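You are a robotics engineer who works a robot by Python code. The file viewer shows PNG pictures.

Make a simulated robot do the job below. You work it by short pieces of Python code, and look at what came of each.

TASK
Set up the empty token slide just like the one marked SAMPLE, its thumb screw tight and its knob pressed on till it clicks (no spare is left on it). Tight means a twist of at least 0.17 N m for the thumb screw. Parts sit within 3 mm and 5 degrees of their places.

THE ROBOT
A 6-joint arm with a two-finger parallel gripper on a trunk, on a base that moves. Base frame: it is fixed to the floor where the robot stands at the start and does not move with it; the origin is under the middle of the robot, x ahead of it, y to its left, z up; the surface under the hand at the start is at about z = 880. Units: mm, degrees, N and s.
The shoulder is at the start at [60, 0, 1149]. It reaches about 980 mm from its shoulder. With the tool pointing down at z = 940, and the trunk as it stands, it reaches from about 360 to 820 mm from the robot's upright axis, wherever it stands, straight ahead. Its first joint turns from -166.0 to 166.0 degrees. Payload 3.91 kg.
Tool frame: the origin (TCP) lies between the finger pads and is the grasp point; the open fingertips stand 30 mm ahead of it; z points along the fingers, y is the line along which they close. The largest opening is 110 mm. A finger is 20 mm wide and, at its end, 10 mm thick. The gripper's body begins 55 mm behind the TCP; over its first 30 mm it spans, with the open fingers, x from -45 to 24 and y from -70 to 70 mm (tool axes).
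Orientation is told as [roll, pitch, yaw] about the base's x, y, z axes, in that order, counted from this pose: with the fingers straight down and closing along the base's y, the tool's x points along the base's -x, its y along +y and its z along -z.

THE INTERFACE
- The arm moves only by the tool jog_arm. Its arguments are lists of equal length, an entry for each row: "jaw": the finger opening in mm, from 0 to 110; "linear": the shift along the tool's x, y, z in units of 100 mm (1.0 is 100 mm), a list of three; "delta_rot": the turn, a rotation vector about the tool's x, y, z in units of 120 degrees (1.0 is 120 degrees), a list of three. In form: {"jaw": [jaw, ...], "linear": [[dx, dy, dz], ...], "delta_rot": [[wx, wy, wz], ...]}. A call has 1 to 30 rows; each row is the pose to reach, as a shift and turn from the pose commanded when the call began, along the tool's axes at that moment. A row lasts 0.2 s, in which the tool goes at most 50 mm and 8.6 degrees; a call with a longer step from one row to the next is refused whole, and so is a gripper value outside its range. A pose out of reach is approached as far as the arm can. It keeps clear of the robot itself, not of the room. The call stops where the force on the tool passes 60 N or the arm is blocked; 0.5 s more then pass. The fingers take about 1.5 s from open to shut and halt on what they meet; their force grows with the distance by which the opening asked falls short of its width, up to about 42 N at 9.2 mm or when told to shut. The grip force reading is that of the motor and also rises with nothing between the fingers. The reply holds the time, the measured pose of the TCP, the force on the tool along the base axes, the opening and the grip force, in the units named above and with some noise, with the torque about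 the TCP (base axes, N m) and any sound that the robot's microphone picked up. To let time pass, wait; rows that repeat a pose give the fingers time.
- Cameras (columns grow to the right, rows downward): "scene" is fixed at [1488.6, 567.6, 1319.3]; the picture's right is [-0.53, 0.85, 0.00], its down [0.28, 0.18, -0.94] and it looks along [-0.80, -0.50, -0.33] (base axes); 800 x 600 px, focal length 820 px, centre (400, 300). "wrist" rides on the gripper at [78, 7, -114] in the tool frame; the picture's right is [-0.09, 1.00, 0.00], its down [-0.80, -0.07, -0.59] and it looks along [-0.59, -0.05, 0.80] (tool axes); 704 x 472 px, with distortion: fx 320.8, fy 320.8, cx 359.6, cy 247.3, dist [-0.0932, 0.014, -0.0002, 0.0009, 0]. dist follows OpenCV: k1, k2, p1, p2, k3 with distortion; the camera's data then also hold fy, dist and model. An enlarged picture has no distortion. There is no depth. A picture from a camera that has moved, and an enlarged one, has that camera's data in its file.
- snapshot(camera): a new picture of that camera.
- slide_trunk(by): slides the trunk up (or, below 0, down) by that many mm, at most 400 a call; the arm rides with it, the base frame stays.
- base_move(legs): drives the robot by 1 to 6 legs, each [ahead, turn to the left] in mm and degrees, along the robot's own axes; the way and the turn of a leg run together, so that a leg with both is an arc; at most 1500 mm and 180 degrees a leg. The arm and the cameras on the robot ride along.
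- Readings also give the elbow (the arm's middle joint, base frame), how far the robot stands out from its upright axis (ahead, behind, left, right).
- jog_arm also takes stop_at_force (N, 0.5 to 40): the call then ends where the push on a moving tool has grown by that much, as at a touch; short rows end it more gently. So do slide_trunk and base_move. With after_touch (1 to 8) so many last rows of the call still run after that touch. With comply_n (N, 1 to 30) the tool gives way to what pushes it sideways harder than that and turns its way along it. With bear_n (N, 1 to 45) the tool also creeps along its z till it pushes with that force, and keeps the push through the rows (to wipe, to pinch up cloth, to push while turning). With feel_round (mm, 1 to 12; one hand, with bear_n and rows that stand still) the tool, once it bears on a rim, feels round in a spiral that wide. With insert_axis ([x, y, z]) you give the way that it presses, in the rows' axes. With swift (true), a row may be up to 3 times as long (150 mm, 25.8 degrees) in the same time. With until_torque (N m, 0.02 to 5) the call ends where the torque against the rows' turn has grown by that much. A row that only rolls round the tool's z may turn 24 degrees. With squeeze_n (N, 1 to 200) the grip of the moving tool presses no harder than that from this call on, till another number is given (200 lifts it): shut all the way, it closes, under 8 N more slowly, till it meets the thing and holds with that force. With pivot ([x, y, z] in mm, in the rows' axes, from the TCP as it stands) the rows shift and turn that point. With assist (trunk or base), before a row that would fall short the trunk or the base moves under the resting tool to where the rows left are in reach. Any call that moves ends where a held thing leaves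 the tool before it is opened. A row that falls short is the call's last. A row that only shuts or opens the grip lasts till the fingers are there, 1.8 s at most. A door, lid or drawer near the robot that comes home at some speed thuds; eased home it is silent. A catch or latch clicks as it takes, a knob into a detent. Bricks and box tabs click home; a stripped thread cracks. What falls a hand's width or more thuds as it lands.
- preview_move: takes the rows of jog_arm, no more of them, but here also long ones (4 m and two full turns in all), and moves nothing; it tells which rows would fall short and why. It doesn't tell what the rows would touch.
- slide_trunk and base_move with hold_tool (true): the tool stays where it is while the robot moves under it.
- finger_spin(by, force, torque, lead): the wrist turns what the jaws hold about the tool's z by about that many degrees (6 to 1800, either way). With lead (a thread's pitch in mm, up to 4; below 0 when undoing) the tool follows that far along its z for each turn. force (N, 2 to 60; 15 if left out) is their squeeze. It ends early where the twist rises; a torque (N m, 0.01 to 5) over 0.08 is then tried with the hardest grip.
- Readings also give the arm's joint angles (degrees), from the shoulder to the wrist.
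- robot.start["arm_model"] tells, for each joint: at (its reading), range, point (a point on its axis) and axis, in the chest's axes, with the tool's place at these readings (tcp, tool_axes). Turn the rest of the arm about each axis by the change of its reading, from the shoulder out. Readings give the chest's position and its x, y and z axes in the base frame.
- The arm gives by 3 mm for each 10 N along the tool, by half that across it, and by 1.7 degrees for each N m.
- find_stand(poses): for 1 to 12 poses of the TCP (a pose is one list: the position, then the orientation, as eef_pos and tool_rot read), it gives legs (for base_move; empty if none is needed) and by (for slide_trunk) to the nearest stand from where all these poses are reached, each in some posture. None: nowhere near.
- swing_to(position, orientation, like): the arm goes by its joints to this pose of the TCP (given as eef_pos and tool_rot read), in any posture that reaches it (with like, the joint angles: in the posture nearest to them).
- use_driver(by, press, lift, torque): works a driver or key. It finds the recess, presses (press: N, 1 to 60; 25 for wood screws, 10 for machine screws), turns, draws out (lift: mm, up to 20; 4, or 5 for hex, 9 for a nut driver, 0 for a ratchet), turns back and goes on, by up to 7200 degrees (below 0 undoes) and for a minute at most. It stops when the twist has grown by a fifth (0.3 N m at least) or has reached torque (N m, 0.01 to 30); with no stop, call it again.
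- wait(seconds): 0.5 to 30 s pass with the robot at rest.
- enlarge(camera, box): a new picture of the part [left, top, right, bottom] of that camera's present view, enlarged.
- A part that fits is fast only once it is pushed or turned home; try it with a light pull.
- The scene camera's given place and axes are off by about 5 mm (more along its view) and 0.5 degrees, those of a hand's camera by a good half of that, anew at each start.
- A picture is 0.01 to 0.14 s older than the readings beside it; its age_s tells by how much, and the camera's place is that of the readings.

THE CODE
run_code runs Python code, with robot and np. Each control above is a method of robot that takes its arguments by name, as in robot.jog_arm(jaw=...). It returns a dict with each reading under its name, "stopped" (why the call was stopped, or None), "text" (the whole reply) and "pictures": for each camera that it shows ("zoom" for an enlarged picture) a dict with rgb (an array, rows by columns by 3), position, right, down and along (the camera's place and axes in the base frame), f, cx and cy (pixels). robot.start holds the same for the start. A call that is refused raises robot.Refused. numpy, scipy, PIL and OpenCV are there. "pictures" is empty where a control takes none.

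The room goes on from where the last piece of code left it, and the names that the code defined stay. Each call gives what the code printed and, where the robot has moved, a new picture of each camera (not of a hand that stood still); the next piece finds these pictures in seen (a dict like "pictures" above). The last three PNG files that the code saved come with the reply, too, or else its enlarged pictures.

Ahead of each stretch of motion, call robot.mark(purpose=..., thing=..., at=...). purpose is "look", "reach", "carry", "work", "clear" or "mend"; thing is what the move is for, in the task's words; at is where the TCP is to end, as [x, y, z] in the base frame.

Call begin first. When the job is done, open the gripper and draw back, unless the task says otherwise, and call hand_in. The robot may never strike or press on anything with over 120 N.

Request:
begin()

```text
The code runs in /workdir/runs/start0.
time: 0.0
eef_pos: [494.9, -92.6, 1147.4]
tool_rot: [0.0, 0.0, 0.0]
force: [-0.2, 0.4, -0.3]
moment: [-0.03, -0.01, 0.01]
finger_gap: 110.1
gripper_force: 0.0
joint angles: [11.9, 11.8, 0.0, 113.0, 0.0, 55.2, -11.9]
elbow: [177.5, -21.5, 1531.1]
trunk travel left (down, up): [-574.0, 36.0]
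robot x, y, heading: [0.5, -3.1, -0.0]
stands out: [546.0, 260.0, 263.0, 263.0]
chest position: [0.0, 1.0, 1147.8]
chest axes: [[1.0, 0.0, -0.0001], [0.0, 1.0, 0.0], [0.0001, 0.0, 1.0]]
at 0 s; pictures: scene, wrist
```

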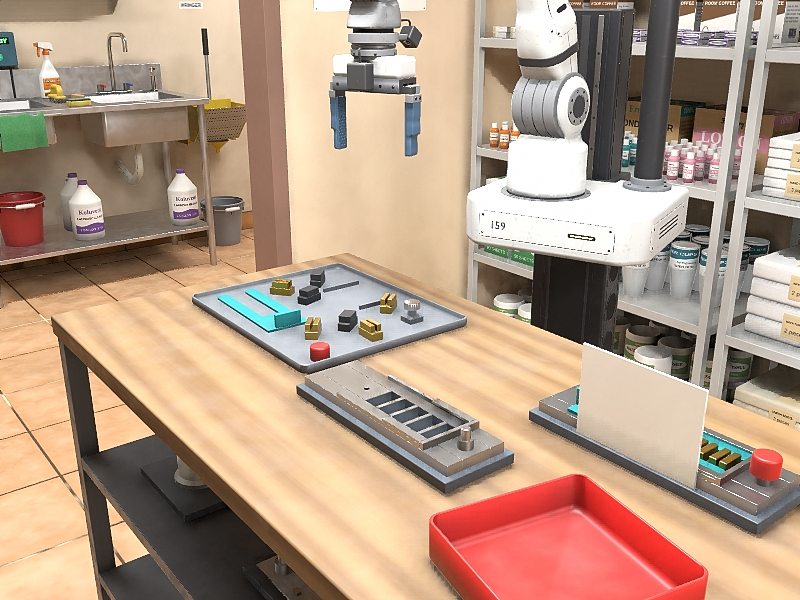

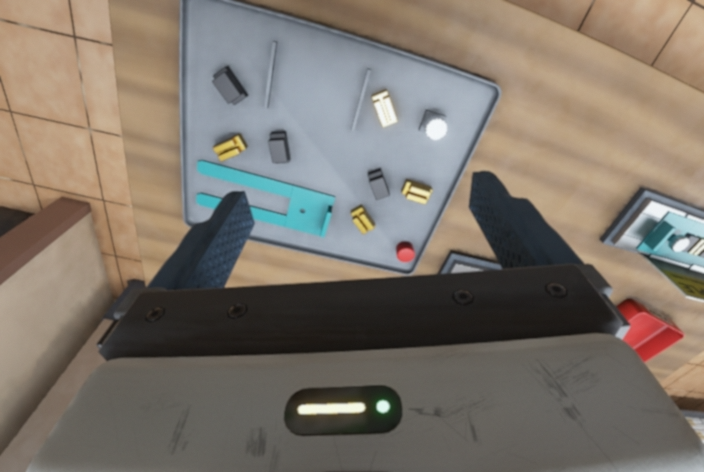

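```python
print(robot.start.keys())
print(robot.start['arm_model'])
for k,v in robot.start['pictures'].items():
    print(k,{a:b for a,b in v.items() if a!='rgb'})
from PIL import Image
def zoom(cam,box,name):
    r=robot.enlarge(camera=cam,box=box)
    p=r['pictures']['zoom']
    Image.fromarray(p['rgb']).save(name)
    return p
z1=zoom('scene',[180,240,480,390],'z1.png')
z2=zoom('scene',[285,340,525,500],'z2.png')
z3=zoom('scene',[520,330,800,540],'z3.png')
print(z1['rgb'].shape,{a:b for a,b in z1.items() if a!='rgb'})
```

```text
dict_keys(['stopped', 'text', 'time', 'eef_pos', 'tool_rot', 'force', 'moment', 'finger_gap', 'gripper_force', 'joint angles', 'elbow', 'trunk travel left (down, up)', 'robot x, y, heading', 'stands out', 'chest position', 'chest axes', 'pictures', 'arm_model'])
{'at': [11.88, 11.79, 0.0, 112.98, -0.01, 55.23, -11.88], 'range': [[-164.0, 164.0], [-84.0, 118.0], [0.0, 0.0], [2.0, 147.0], [-164.0, 164.0], [-115.0, 115.0], [-172.0, 172.0]], 'point': [[59.9, 0.0, -159.8], [59.9, 0.0, 0.2], [83.9, -5.1, 117.6], [176.0, -24.5, 384.0], [292.3, -48.9, 347.5], [494.6, -91.5, 204.1], [494.6, -91.5, 134.1]], 'axis': [[0.0001, 0.0, -1.0], [0.2058, 0.9786, 0.0], [0.0, 0.0, 0.0], [0.2058, 0.9786, 0.0], [0.8039, -0.1691, -0.5702], [0.2058, 0.9786, 0.0], [0.0001, -0.0001, -1.0]], 'slides': [False, False, False, False, False, False, False], 'tcp': [494.6, -91.5, -0.9], 'tool_axes': [[-1.0, -0.0001, -0.0001], [-0.0001, 1.0, -0.0001], [0.0001, -0.0001, -1.0]]}
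scene {'position': array([1488.6,  567.6, 1319.3]), 'right': array([-0.5284,  0.849 ,  0.    ]), 'down': array([ 0.2818,  0.1754, -0.9433]), 'along': array([-0.8009, -0.4985, -0.3319]), 'f': 819.7, 'cx': 400.0, 'cy': 300.0, 'age_s': 0.056}
wrist {'position': array([ 416.3,  -85.1, 1262.1]), 'right': array([8.700e-02, 9.962e-01, 7.000e-04]), 'down': array([ 0.8006, -0.0703,  0.595 ]), 'along': array([ 0.5928, -0.0512, -0.8037]), 'f': 320.8, 'cx': 359.6, 'cy': 247.3, 'fy': 320.8, 'dist': array([-0.0932,  0.014 , -0.0002,  0.0009,  0.    ]), 'model': 'radial', 'age_s': 0.042}
(600, 800, 3) {'position': array([1488.6,  567.6, 1319.3]), 'right': array([-0.5284,  0.849 ,  0.    ]), 'down': array([ 0.2818,  0.1754, -0.9433]), 'along': array([-0.8009, -0.4985, -0.3319]), 'f': 2185.8, 'cx': 586.7, 'cy': 260.0, 'age_s': 0.056}
at 0 s; pictures: z1.png, z2.png, z3.png
```

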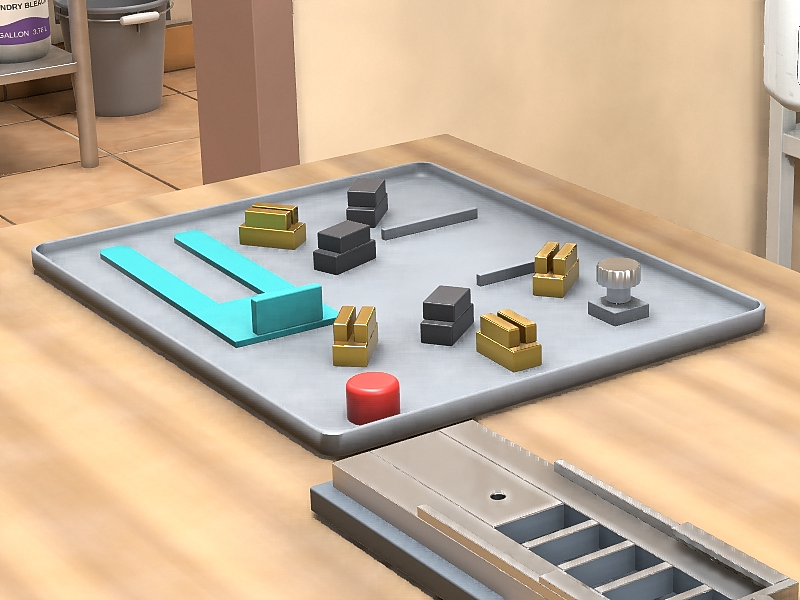

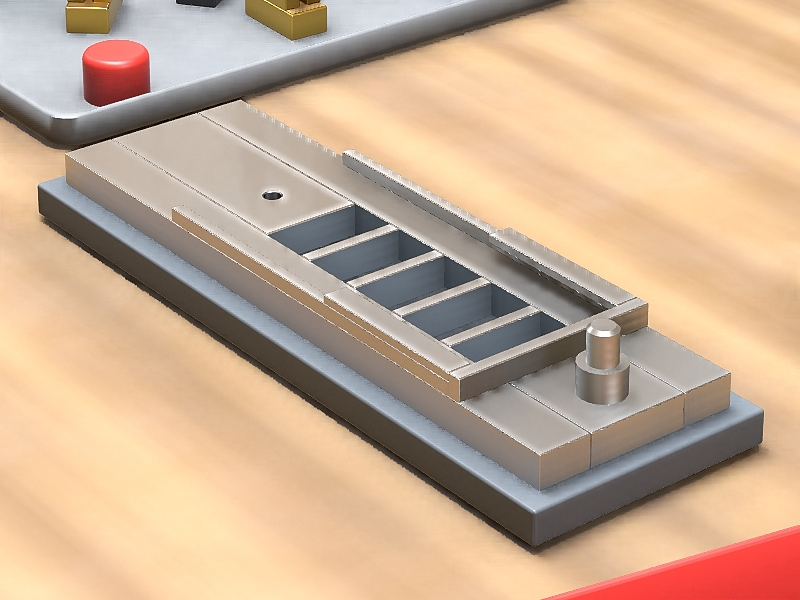

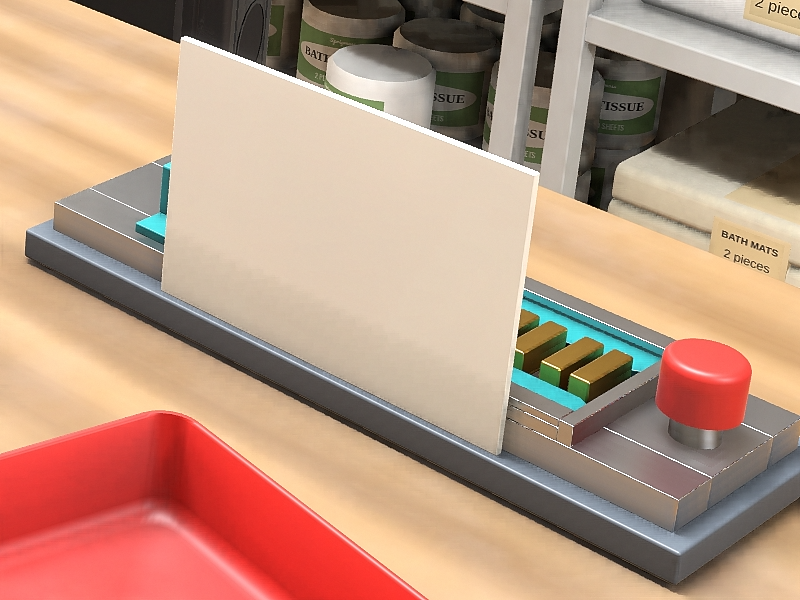

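```python
w1=zoom('wrist',[170,0,510,280],'z1.png')
w2=zoom('wrist',[584,170,704,310],'z2.png')
z3=zoom('scene',[320,270,440,360],'z3.png')
print(w1['rgb'].shape,{a:b for a,b in w1.items() if a!='rgb'})
```

```text
(474, 704, 3) {'position': array([ 416.3,  -85.1, 1262.1]), 'right': array([8.700e-02, 9.962e-01, 7.000e-04]), 'down': array([ 0.8006, -0.0703,  0.595 ]), 'along': array([ 0.5928, -0.0512, -0.8037]), 'f': 497.8, 'cx': 387.7, 'cy': 420.9, 'age_s': 0.042}
at 0 s; pictures: z1.png, z2.png, z3.png
```

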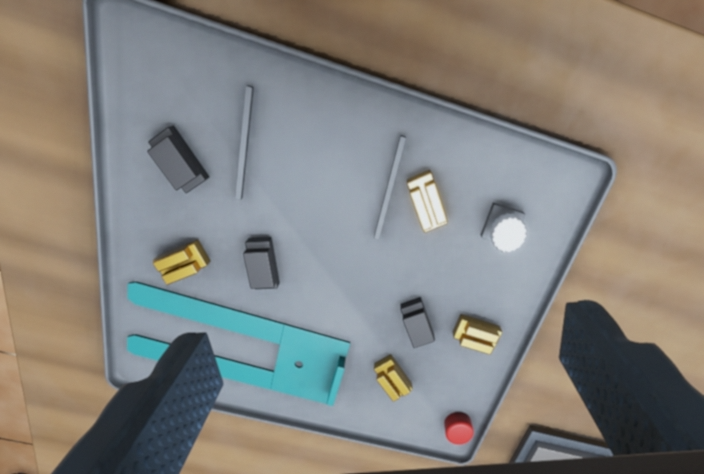

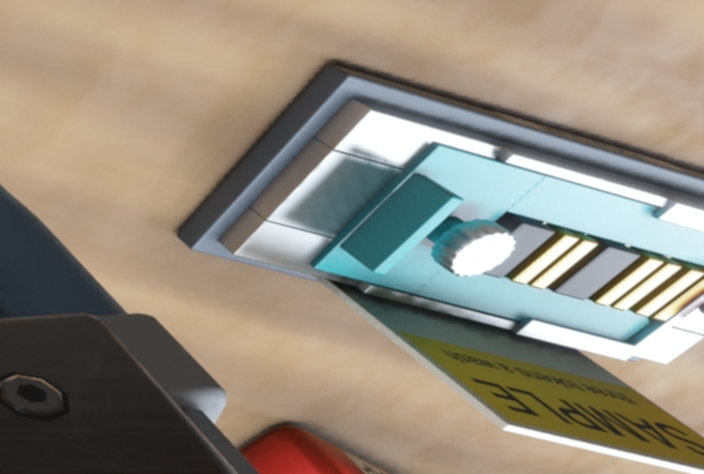

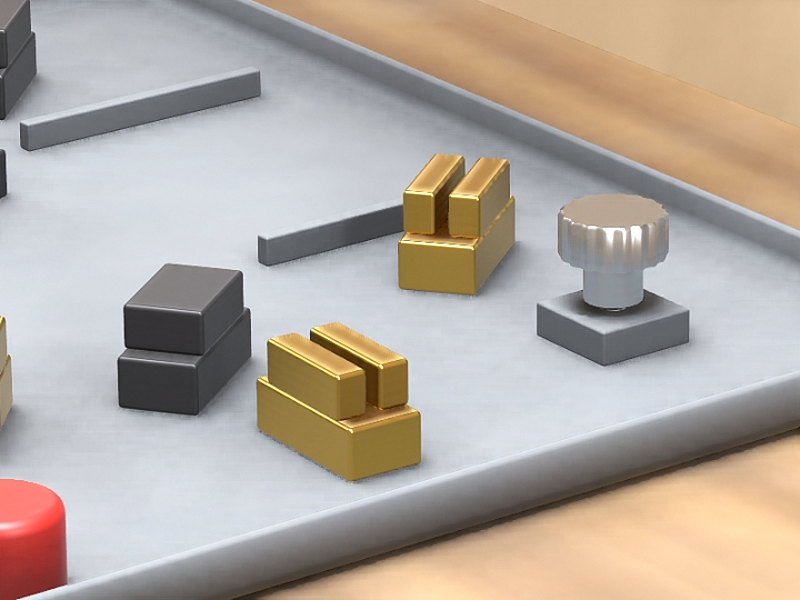

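```python
import cv2
from scipy.spatial.transform import Rotation as Rot
def ray(p,u,v):
    if 'dist' in p and p.get('dist') is not None:
        K=np.array([[p['f'],0,p['cx']],[0,p.get('fy',p['f']),p['cy']],[0,0,1]])
        x,y=cv2.undistortPointsIter(np.array([[[u,v]]],float),K,np.array(p['dist']),None,None,(3,100,1e-9))[0,0]
    else:
        x,y=(u-p['cx'])/p['f'],(v-p['cy'])/p['f']
    d=np.array(p['along'])+x*np.array(p['right'])+y*np.array(p['down'])
    return np.array(p['position'],float),d/np.linalg.norm(d)
def onz(p,u,v,z):
    o,d=ray(p,u,v); return o+d*(z-o[2])/d[2]
def proj(p,X):
    X=np.atleast_2d(X)-p['position']
    x=X@p['right']/(X@p['along']); y=X@p['down']/(X@p['along'])
    if p.get('dist') is not None:
        k1,k2,p1,p2,k3=p['dist']; r2=x*x+y*y; s=1+k1*r2+k2*r2*r2+k3*r2**3
        x,y=x*s+2*p1*x*y+p2*(r2+2*x*x), y*s+p1*(r2+2*y*y)+2*p2*x*y
    return np.c_[x*p['f']+p['cx'],y*p.get('fy',p['f'])+p['cy']]
def tri(obs):
    A=np.zeros((3,3));b=np.zeros(3);rs=[]
    for p,u,v in obs:
        o,d=ray(p,u,v);M=np.eye(3)-np.outer(d,d);A+=M;b+=M@o;rs.append((o,M))
    X=np.linalg.solve(A,b)
    return X,[round(float(np.linalg.norm(M@(X-o))),1) for o,M in rs]
np.set_printoptions(precision=2,suppress=True)
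print('knob top',tri([(z1,373,381),(w1,459,431)]))
print('screw top',tri([(z1,618,264),(w1,509,235)]))
print('fork tip',tri([(z1,115,250),(w1,128,345)]),tri([(z1,186,233),(w1,128,292)]))
print('fork corner',tri([(z1,237,343),(w1,333,405)]))
for n,uv in dict(base_bl=(535,548),base_br=(763,441),base_tl=(39,213)).items():
    print(n,onz(z2,*uv,880))
s0=robot.start['pictures']['scene']
for n,uv in dict(s_bl=(757,535),s_tl=(529,420),red=(430,560),tc=(52,320),tc2=(347,253)).items():
    print(n,onz(s0,*uv,880))
a=zoom('scene',[410,395,520,480],'z1.png')
b=zoom('scene',[335,355,445,440],'z2.png')
c=zoom('scene',[690,420,800,505],'z3.png')
sA,sB,sC=a,b,c
```

```text
knob top (array([697.96, -46.13, 905.27]), [2.1, 2.1])
screw top (array([521.69, -13.16, 920.21]), [0.8, 0.8])
fork tip (array([ 593.27, -318.49,  892.34]), [1.8, 1.8]) (array([ 549.02, -300.92,  892.97]), [2.8, 2.8])
fork corner (array([ 669.14, -158.47,  891.75]), [2.4, 2.4])
base_bl [885.01 243.62 880.  ]
base_br [795.33 274.73 880.  ]
base_tl [787.62 -16.91 880.  ]
s_bl [795.56 510.38 880.  ]
s_tl [700.84 250.54 880.  ]
red [979.87 280.96 880.  ]
tc [ 783.46 -490.26  880.  ]
tc2 [ 250.63 -323.37  880.  ]
at 0 s; pictures: z1.png, z2.png, z3.png
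```

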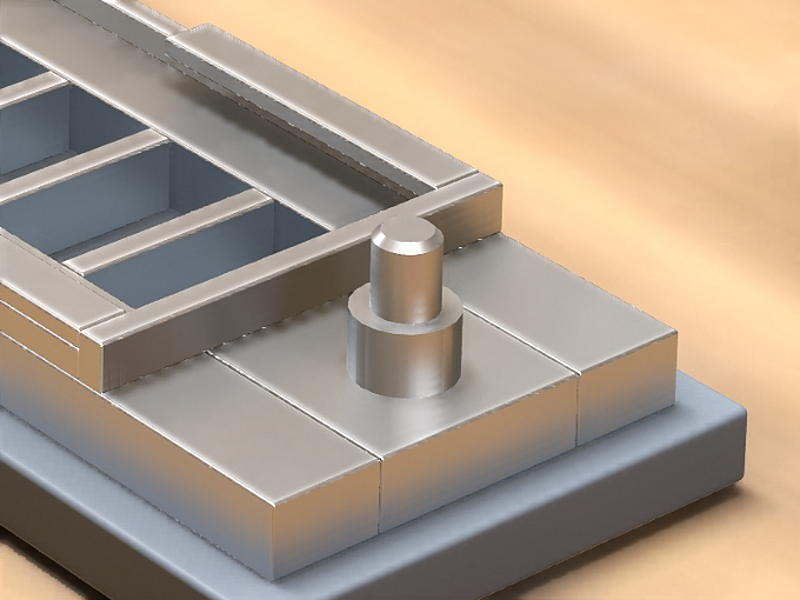

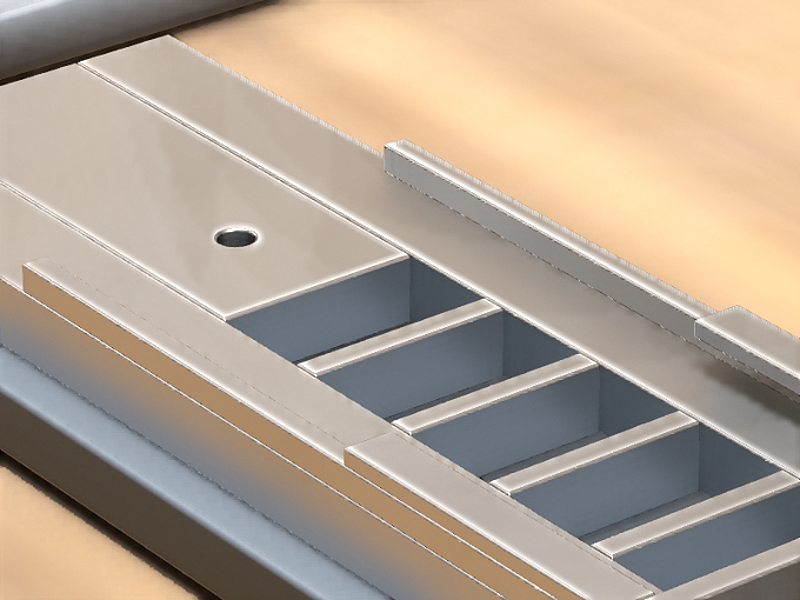

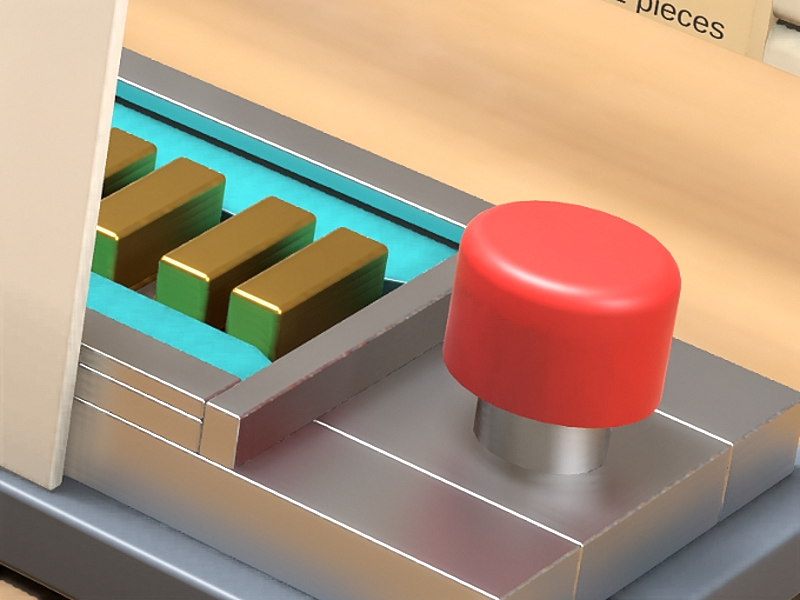

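```python
w3=zoom('wrist',[640,215,704,275],'z1.png')
sD=zoom('scene',[255,255,345,325],'z2.png')
sE=zoom('scene',[265,295,365,370],'z3.png')
sF=z3
print({a:b for a,b in w3.items() if a!='rgb'})
```

```text
{'position': array([ 416.3,  -85.1, 1262.1]), 'right': array([0.09, 1.  , 0.  ]), 'down': array([ 0.8 , -0.07,  0.59]), 'along': array([ 0.59, -0.05, -0.8 ]), 'f': 2269.2, 'cx': -2069.5, 'cy': 254.1, 'age_s': 0.042}
at 0 s; pictures: z1.png, z2.png, z3.png
```

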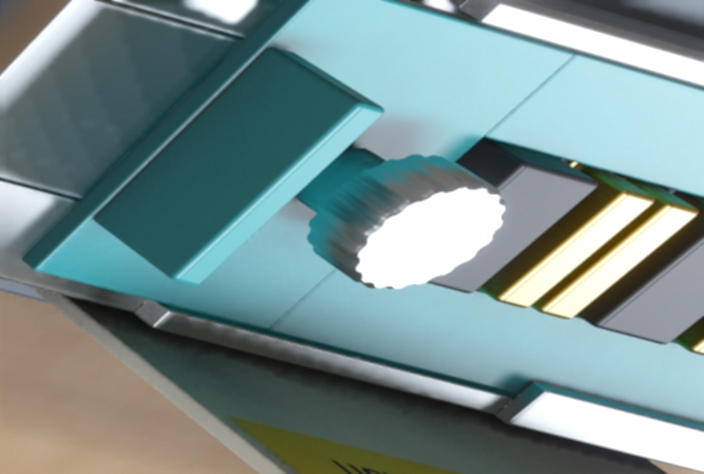

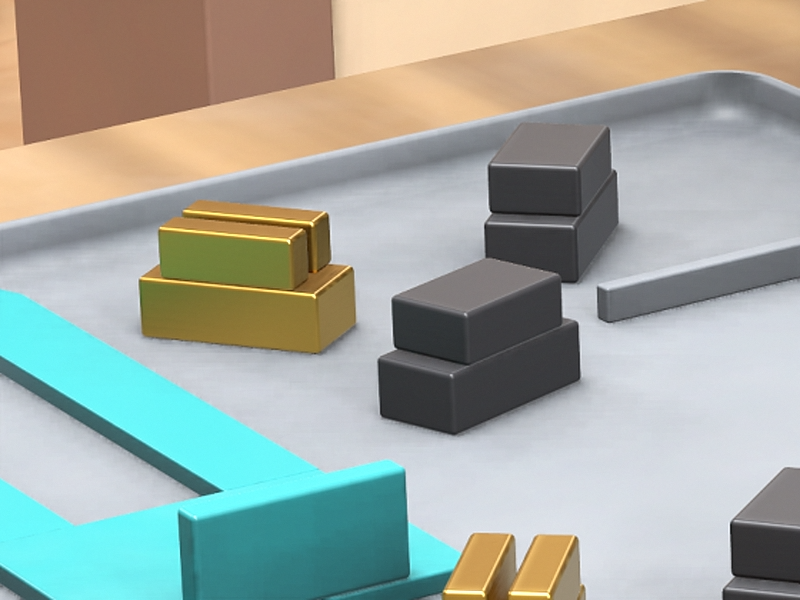

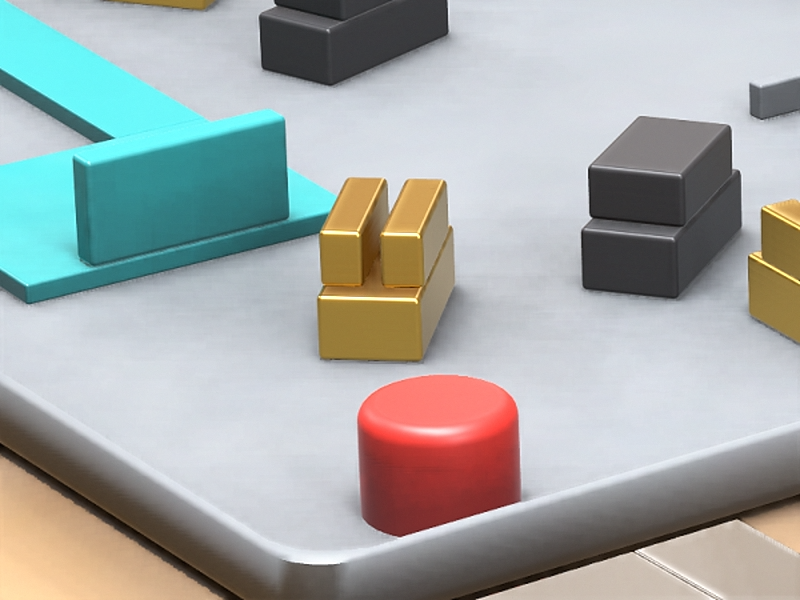

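```python
w4=zoom('wrist',[340,150,450,240],'z1.png')
w5=zoom('wrist',[355,75,465,150],'z2.png')
sG=zoom('scene',[310,50,450,165],'z3.png')
```

```text
at 0 s; pictures: z1.png, z2.png, z3.png
```

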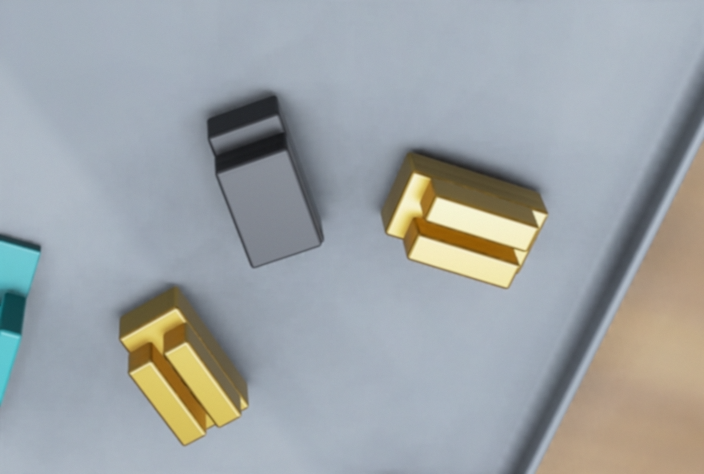

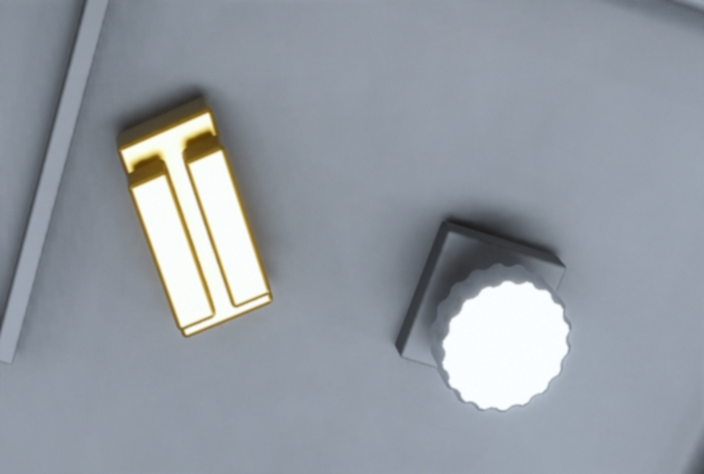

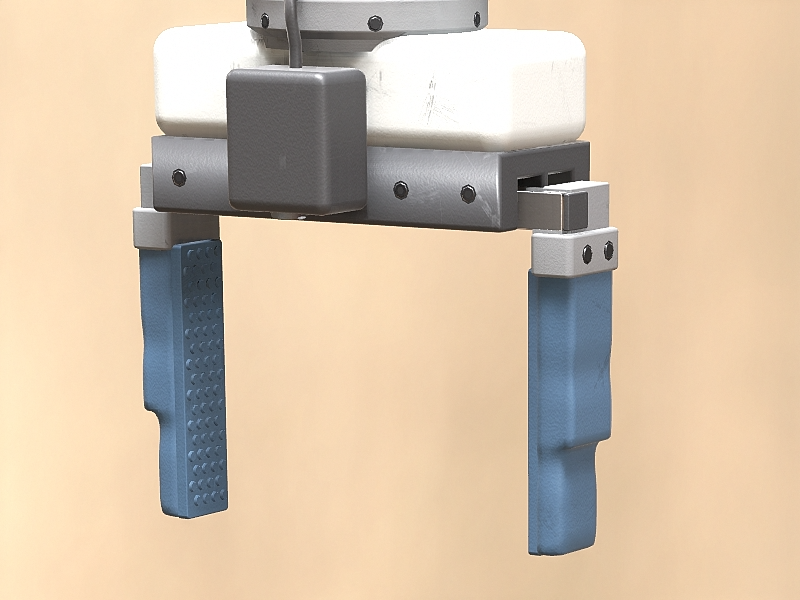

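```python
def vert(p,uv_top,uv_bot,zb):
    B=onz(p,*uv_bot,zb); o,d=ray(p,*uv_top)
    t=np.dot(B[:2]-o[:2],d[:2])/np.dot(d[:2],d[:2]); return (o+t*d)[2]-zb
hb=vert(sA,(746,408),(744,483),880);print('plate',hb)
h2=vert(sA,(274,505),(274,580),880+hb);print('body',h2)
zt=880+hb+h2
print('endwall',vert(sA,(104,346),(104,393),zt),'rail',vert(sB,(385,147),(385,172),zt))
A=onz(sA,274,505,zt);B=onz(sA,678,332,zt);C=onz(z2,66,154,zt);D=onz(sB,168,35,zt)
print(A,B,C,D)
u=(A+B-C-D);u/=np.linalg.norm(u);v=np.array([-u[1],u[0],0]);H=onz(sB,236,237,zt)
print('yaw',np.degrees(np.arctan2(u[1],u[0])),'hole',H)
def loc(X): return np.array([(X-H)@u,(X-H)@v,X[2]-zt])
for n,X in dict(A=A,B=B,C=C,D=D).items(): print(n,loc(X))
for uv in [(226,320),(410,256),(298,364),(486,299),(315,375),(502,307),(393,422),(581,354),(410,433),(598,363),(490,483),(680,411),(508,494),(698,421),(593,545),(783,470),(612,558)]:
    print(uv,loc(onz(sB,*uv,zt)))
for uv,dz in [((385,147),4.5),((402,141),4.5),((24,267),4.5),((42,259),4.5),((696,322),7.5),((738,306),7.5),((345,449),7.5),((392,432),7.5)]:
    print('rail',uv,loc(onz(sB,*uv,zt+dz)))
for uv,dz in [((104,346),7.5),((501,183),7.5),((80,331),7.5),((478,171),7.5),((437,188),7.5),((125,312),7.5)]:
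    print('end',uv,loc(onz(sA,*uv,zt+dz)))
print('post base',loc(onz(sA,404,371,zt)), vert(sA,(406,311),(404,371),zt), vert(sA,(408,230),(404,371),zt))
dist=np.dot(onz(sA,404,371,zt)-sA['position'],sA['along']);print('dia',116*dist/sA['f'],73*dist/sA['f'])
# insert (brass nearest, sF)
zf=883
print('ins base h',vert(sF,(352,429),(351,481),zf))
P=[onz(sF,*q,zf) for q in [(258,429),(351,481),(421,463)]];print(P,np.linalg.norm(P[0]-P[1]),np.linalg.norm(P[2]-P[1]))
e=robot.start['eef_pos']
print(proj(sG,[[e[0]+dx,e[1]+dy,e[2]-30] for dy in(-55,55) for dx in (10,-10)]))
poses=[[*(H+u*125)[:2],960,0,0,-20],[*(H+u*125)[:2],1020,0,0,70],[*(H+u*100)[:2],935,0,0,70],[*(H+u*100)[:2],1020,0,0,70],[520,-13,935,0,0,0],[540,-220,925,0,0,70],[650,-150,925,0,0,-20]]
print(robot.find_stand(poses=poses))
```

```text
plate 12.39913925730616
body 11.782725986550076
endwall 7.539148976107072 rail 4.643541727347383
[874.88 239.33 904.18] [801.96 265.92 904.18] [782.86  -7.   904.18] [709.24  18.72 904.18]
yaw 69.47754138802554 hole [771.88  75.79 904.18]
A [189.27 -39.14   0.  ]
B [188.6   38.48   0.  ]
C [-73.69 -39.31   0.  ]
D [-75.41  38.65   0.  ]
(226, 320) [ 24.06 -19.05   0.  ]
(410, 256) [23.29 18.48  0.  ]
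(298, 364) [ 43.67 -19.02   0.  ]
(486, 299) [43.48 18.63  0.  ]
(315, 375) [ 48.38 -19.14   0.  ]
(502, 307) [47.35 18.9   0.  ]
(393, 422) [ 68.6  -18.98   0.  ]
(581, 354) [68.19 18.55  0.  ]
(410, 433) [ 73.12 -19.09   0.  ]
(598, 363) [72.28 18.72  0.  ]
(490, 483) [ 93.49 -19.28   0.  ]
(680, 411) [92.83 18.54  0.  ]
(508, 494) [ 97.91 -19.27   0.  ]
(698, 421) [97.11 18.61  0.  ]
(593, 545) [118.13 -19.05   0.  ]
(783, 470) [117.36  18.59   0.  ]
(612, 558) [122.93 -19.31   0.  ]
rail (385, 147) [-5.56 34.94  4.5 ]
rail (402, 141) [-5.74 38.68  4.5 ]
rail (24, 267) [ -4.07 -39.07   4.5 ]
rail (42, 259) [ -4.77 -35.12   4.5 ]
rail (696, 322) [82.16 30.49  7.5 ]
rail (738, 306) [81.86 39.37  7.5 ]
rail (345, 449) [ 82.83 -38.62   7.5 ]
rail (392, 432) [ 82.74 -29.72   7.5 ]
end (104, 346) [151.38 -38.45   7.5 ]
end (501, 183) [149.56  39.51   7.5 ]
end (80, 331) [145.97 -38.45   7.5 ]
end (478, 171) [144.63  39.38   7.5 ]
end (437, 188) [144.9   30.86   7.5 ]
end (125, 312) [145.62 -29.9    7.5 ]
post base [172.81  -0.51   0.  ] 9.674318854819148 22.611291834119925
dia 16.589535164650925 10.439966094995842
ins base h 11.73818096391392
[array([592.97, -59.57, 883.  ]), array([606.86, -26.28, 883.  ]), array([590.7 , -19.27, 883.  ])] 36.06968399501225 17.619786998012195
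[[195.69 555.16]
 [236.53 545.3 ]
 [526.38 590.98]
 [564.63 580.17]]
{'stopped': None, 'text': 'legs: [[0.0, 56.3], [270.4, 0.0], [0.0, -71.3]]\nby: 0.0', 'legs': [[0.0, 56.3], [270.4, 0.0], [0.0, -71.3]], 'by': 0.0, 'pictures': {}}
at 0 s; pictures: scene, wrist
```

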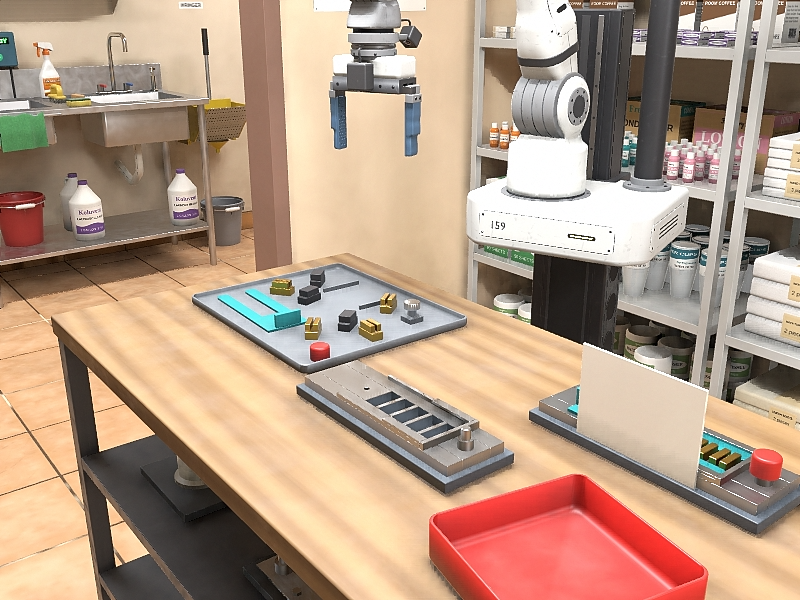

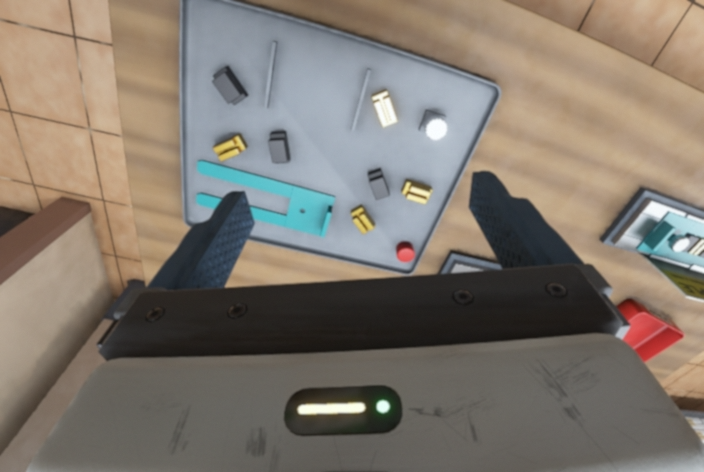

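```python
w0=robot.start['pictures']['wrist']
E=[onz(w0,*q,880) for q in [(520,2),(600,40),(700,86)]];print(E)
n=np.array([np.cos(np.radians(-20.5)),np.sin(np.radians(-20.5)),0]);print([x@n for x in E])
def stand(legs):
    x=y=h=0
    for a,t in legs:
        t=np.radians(t)
        if abs(t)<1e-6: x+=a*np.cos(h);y+=a*np.sin(h)
        else: x+=a/t*(np.sin(h+t)-np.sin(h));y+=-a/t*(np.cos(h+t)-np.cos(h))
        h+=t
    return x,y,np.degrees(h)
for P in [[[848,248,960,0,0,-20]],[[870,100,960,0,0,-20]],[[900,0,960,0,0,-20]],[[950,300,960,0,0,-20]],[[850,-100,960,0,0,-20]],[[830,0,960,0,0,-20]],[[950,0,960,0,0,-20]],[[900,500,960,0,0,-20]]]:
    r=robot.find_stand(poses=P)
    if r.get('legs') is not None:
        s=stand(r['legs']);print(P,r['legs'],r['by'],np.round(s),'n.p',round(s[0]*n[0]+s[1]*n[1]))
    else: print(P,r['text'])
e=np.array(robot.start['eef_pos'])
for T in [(240,-240,250),(150,0,250),(240,0,250),(330,0,250),(240,-240,150),(330,0,150),(200,0,150)]:
    d=np.array(T)-e
    r=robot.preview_move(jaw=[0],linear=[[-d[0]/100,d[1]/100,-d[2]/100]],delta_rot=[[0,0,0]])
    print(T,r['text'])
```

```text
[array([409.57,  75.71, 880.  ]), array([446.52, 169.62, 880.  ]), array([496.91, 311.88, 880.  ])]
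[np.float64(357.11719073437325), np.float64(358.8398750541074), np.float64(356.2183656428454)]
[[848, 248, 960, 0, 0, -20]] [[0.0, 56.3], [270.4, 0.0], [0.0, -71.3]] 0.0 [150. 225. -15.] n.p 62
[[870, 100, 960, 0, 0, -20]] [[0.0, 56.3], [270.4, 0.0], [0.0, -71.3]] 0.0 [150. 225. -15.] n.p 62
[[900, 0, 960, 0, 0, -20]] [[0.0, 56.3], [270.4, 0.0], [0.0, -71.3]] 0.0 [150. 225. -15.] n.p 62
[[950, 300, 960, 0, 0, -20]] [[0.0, 63.4], [503.1, 0.0], [0.0, -78.4]] 0.0 [225. 450. -15.] n.p 53
[[850, -100, 960, 0, 0, -20]] [[0.0, 56.3], [270.4, 0.0], [0.0, -71.3]] 0.0 [150. 225. -15.] n.p 62
[[830, 0, 960, 0, 0, -20]] [[0.0, 56.3], [270.4, 0.0], [0.0, -71.3]] 0.0 [150. 225. -15.] n.p 62
[[950, 0, 960, 0, 0, -20]] [[0.0, -10.6], [1220.9, 0.0], [0.0, -4.4]] 0.0 [1200. -225.  -15.] n.p 1203
[[900, 500, 960, 0, 0, -20]] [[0.0, 63.4], [503.1, 0.0], [0.0, -78.4]] 0.0 [225. 450. -15.] n.p 53
(240, -240, 250) would fall short: row 1 (row 1: joint 2 at its end (1 is at the shoulder); short by 105.0 mm and 0.0 degrees; no clear posture reaches the last pose from here; it does with the base -100.0 mm ahead and 0.0 to the left and the trunk moved by -150.0; with assist the robot looks for a place from which the rows are in reach)
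(150, 0, 250) would fall short: row 1 (row 1: joint 2 at its end (1 is at the shoulder); short by 162.0 mm and 0.0 degrees; no clear posture reaches the last pose from here; it does with the base -200.0 mm ahead and 0.0 to the left and the trunk moved by -150.0; with assist the robot looks for a place from which the rows are in reach)
(240, 0, 250) would fall short: row 1 (row 1: joint 2 at its end (1 is at the shoulder); short by 125.0 mm and 0.0 degrees; no clear posture reaches the last pose from here; it does with the base -100.0 mm ahead and 0.0 to the left and the trunk moved by -150.0; with assist the robot looks for a place from which the rows are in reach)
(330, 0, 250) would fall short: row 1 (row 1: joint 2 at its end (1 is at the shoulder); short by 104.0 mm and 0.0 degrees; the last pose is in reach with the trunk moved by -150.0 mm; with assist the robot looks for a place from which the rows are in reach)
(240, -240, 150) would fall short: row 1 (row 1: joint 2 at its end (1 is at the shoulder); short by 208.0 mm and 0.0 degrees; no clear posture reaches the last pose from here; it does with the base -200.0 mm ahead and 0.0 to the left and the trunk moved by -300.0; with assist the robot looks for a place from which the rows are in reach)
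(330, 0, 150) would fall short: row 1 (row 1: joint 2 at its end (1 is at the shoulder); short by 204.0 mm and 0.0 degrees; no clear posture reaches the last pose from here; it does with the base -100.0 mm ahead and 0.0 to the left and the trunk moved by -300.0; with assist the robot looks for a place from which the rows are in reach)
(200, 0, 150) would fall short: row 1 (row 1: joint 2 at its end (1 is at the shoulder); short by 233.0 mm and 0.0 degrees; no clear posture reaches the last pose from here; it does with the base -200.0 mm ahead and 0.0 to the left and the trunk moved by -300.0; with assist the robot looks for a place from which the rows are in reach)
at 0 s; pictures: scene, wrist
```

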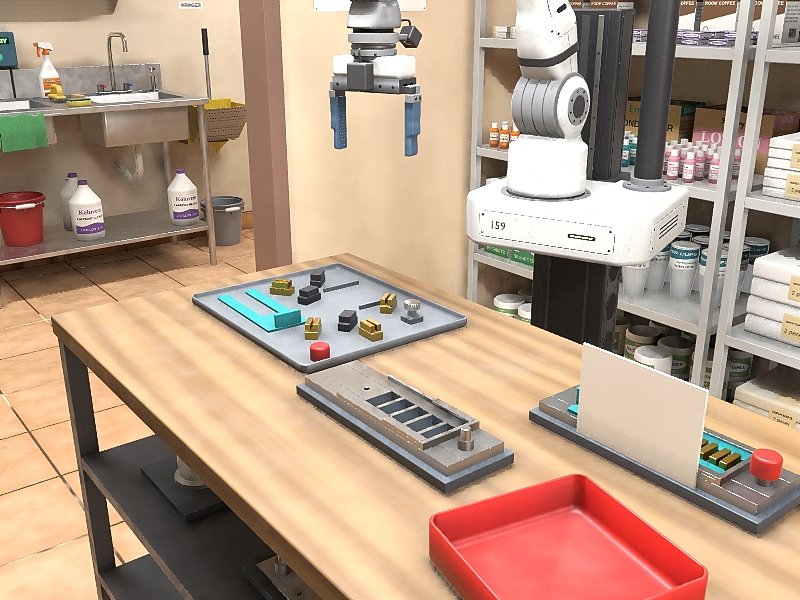

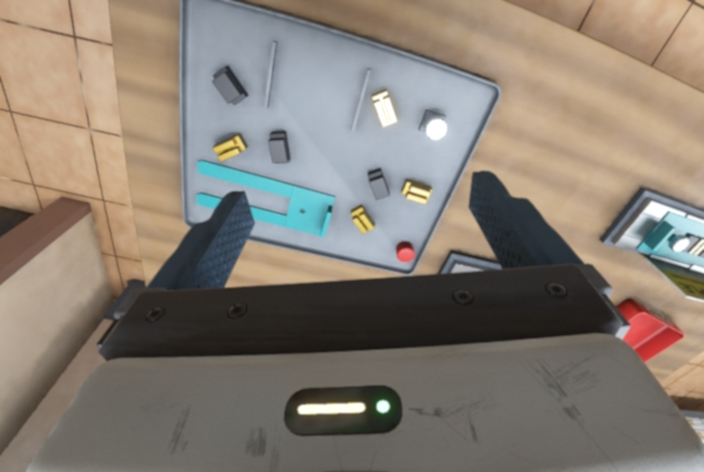

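```python
R0=np.diag([-1.,1,-1])
def Rt(rpy): return Rot.from_euler('xyz',rpy,degrees=True).as_matrix()@R0
def prev(T,rpy,e,Re,jaw=0):
    d=Re.T@(np.array(T,float)-e); w=Rot.from_matrix(Re.T@Rt(rpy)).as_rotvec(degrees=True)
    return robot.preview_move(jaw=[jaw],linear=[list(d/100)],delta_rot=[list(w/120)])['text']
for th in (0,-45,45,-90):
    out=[]
    for r_ in (300,330,360,390,420,450):
        t=prev((r_*np.cos(np.radians(th)),r_*np.sin(np.radians(th)),150),(0,0,th),e,R0)
        out.append((r_,'no clear' not in t))
    print(th,out)
```

```text
0 [(300, False), (330, False), (360, False), (390, True), (420, True), (450, True)]
-45 [(300, False), (330, False), (360, False), (390, False), (420, False), (450, True)]
45 [(300, False), (330, False), (360, False), (390, False), (420, False), (450, True)]
-90 [(300, False), (330, False), (360, True), (390, True), (420, True), (450, True)]
at 0 s; pictures: scene, wrist
```

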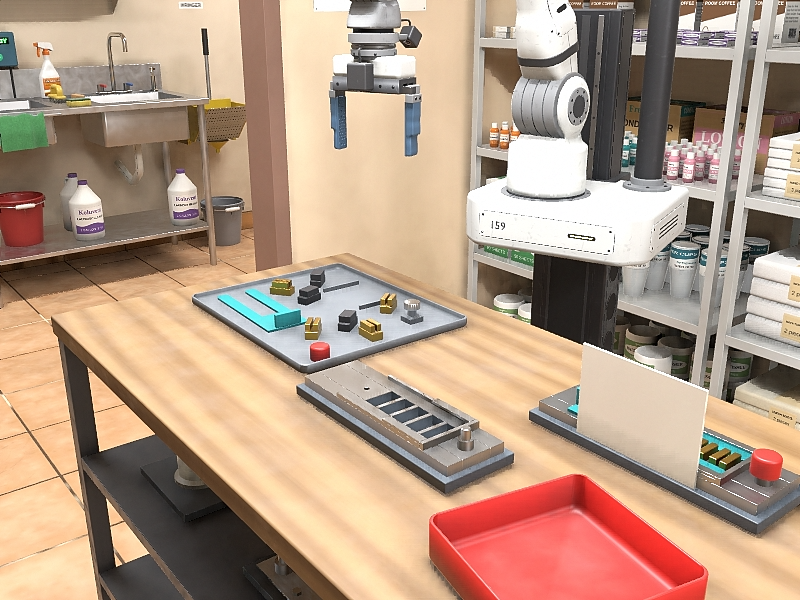

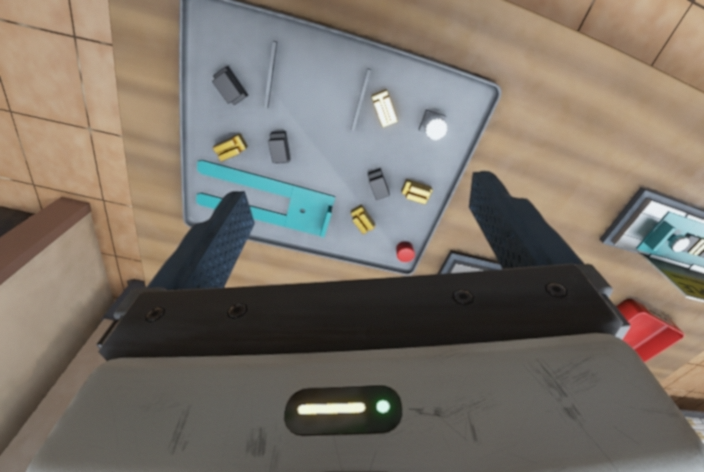

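```python
def edge(th,z,dy):
    lo,hi=250,470
    for _ in range(6):
        m=(lo+hi)/2
        t=prev((m*np.cos(np.radians(th)),m*np.sin(np.radians(th)),z),(0,0,th+dy),e,R0)
        if 'no clear' in t: lo=m
        else: hi=m
    return round(hi)
for th in (0,-20,-35,-45,-55,-70,-90):
    print(th,edge(th,150,0),edge(th,220,0))
```

```text
0 363 278
-20 381 319
-35 425 343
-45 446 329
-55 394 350
-70 353 288
-90 336 253
at 0 s; pictures: scene, wrist
```

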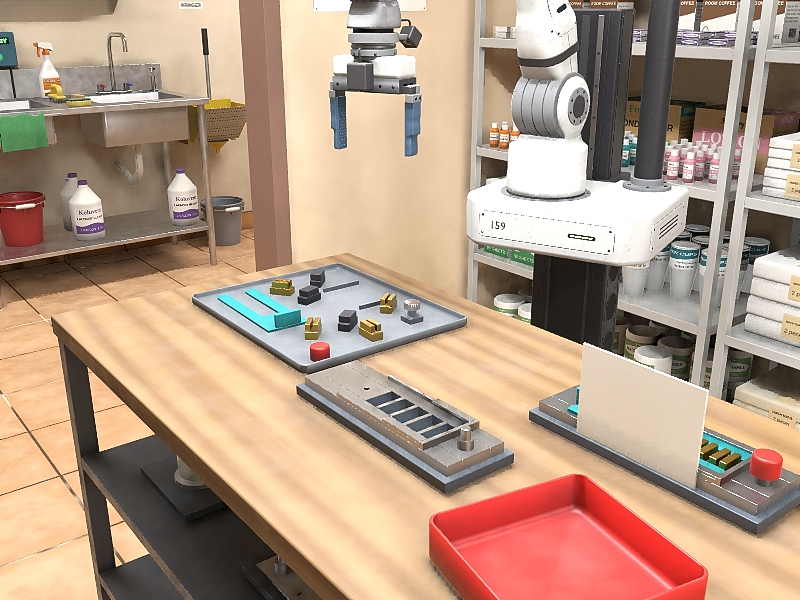

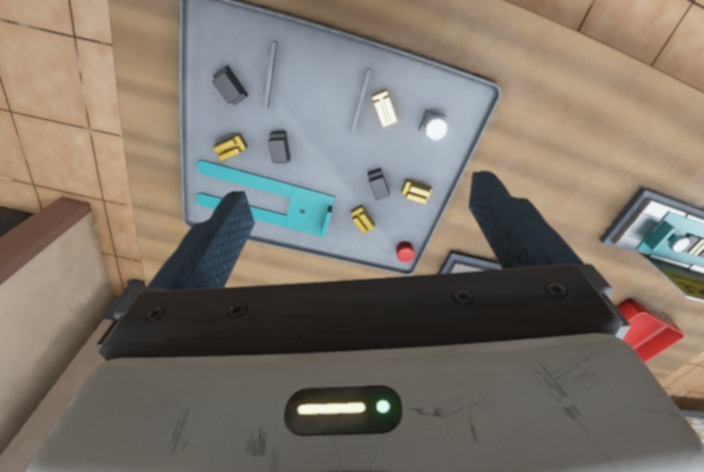

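```python
for th in (90,135,160,180,200,225,270):
    r=robot.find_stand(poses=[[1000*np.cos(np.radians(th)),1000*np.sin(np.radians(th)),960,0,0,(th+180)%360-180]])
    print(th, None if r.get('legs') is None else np.round(stand(r['legs'])))
def clearance(legs):
    out=[]
    for i,(a,t) in enumerate(legs):
        for f in np.linspace(0,1,9):
            x,y,h=stand(legs[:i]+[[a*f,t*f]]);h=np.radians(h)
            c=np.array([[260,-240],[-260,-240],[80,-263],[-80,-263],[260,240]])@np.array([[np.cos(h),np.sin(h)],[-np.sin(h),np.cos(h)]])+[x,y]
            out.append(round(357-(c@n[:2]).max()))
    return out,stand(legs)
print(clearance([[-25,22],[25,38],[250,0]]))
print(clearance([[-30,35],[40,25],[240,0]]))
print(clearance([[0,60],[260,0]]))
```

```text
90 [-75. 375.   0.]
135 [-300.  225.   60.]
160 [-375.    0.   60.]
180 [-450. -150.   60.]
200 [-375. -150.  -30.]
225 [-300. -300.    0.]
270 [ -75. -375.    0.]
([29, 26, 24, 22, 21, 21, 21, 22, 24, 24, 23, 25, 29, 36, 45, 56, 71, 87, 87, 82, 77, 71, 66, 61, 56, 51, 46], (np.float64(119.1336305653364), np.float64(227.86789717278052), np.float64(60.00000000000001)))
([29, 24, 20, 18, 17, 19, 23, 28, 35, 35, 37, 41, 45, 51, 58, 66, 75, 86, 86, 81, 76, 71, 66, 61, 56, 51, 46], (np.float64(118.64102446439703), np.float64(228.22223722617036), np.float64(59.99999999999999)))
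([29, 15, 6, 3, 6, 16, 31, 51, 77, 77, 72, 67, 61, 56, 51, 45, 40, 34], (np.float64(130.00000000000003), np.float64(225.16660498395404), np.float64(59.99999999999999)))
at 0 s; pictures: scene, wrist
```

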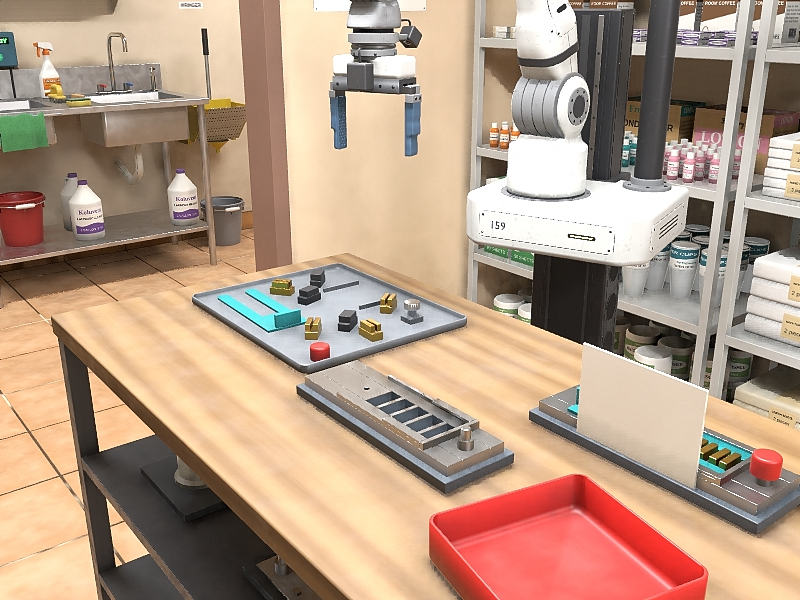

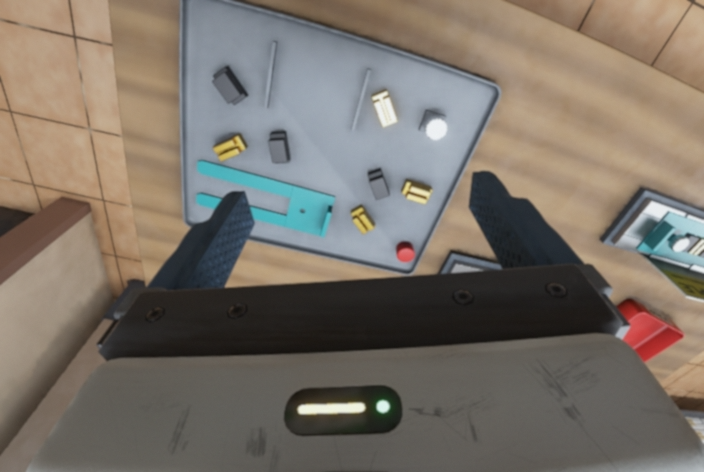

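```python
robot.mark(purpose='reach',thing='inserts on the tray and the empty token slide',at=[495,-92,1147])
r=robot.base_move(legs=[[-25,22],[25,38],[255,0]],hold_tool=True)
print(r['text'])
```

```text
time: 15.2
eef_pos: [494.7, -92.8, 1147.1]
tool_rot: [0.2, 0.0, 0.0]
force: [0.4, 0.2, -0.3]
moment: [0.02, 0.0, 0.03]
finger_gap: 110.1
gripper_force: 0.0
joint angles: [108.5, 19.2, 0.0, 102.5, 0.2, 58.5, -48.1]
elbow: [270.4, 156.0, 1514.8]
trunk travel left (down, up): [-574.0, 36.0]
robot x, y, heading: [127.1, 225.4, 60.4]
stands out: [260.0, 260.0, 263.0, 529.0]
chest position: [130.0, 228.9, 1148.0]
chest axes: [[0.4944, 0.8692, -0.0001], [-0.8692, 0.4944, 0.0], [0.0001, 0.0, 1.0]]
at 15 s; pictures: scene, wrist
```

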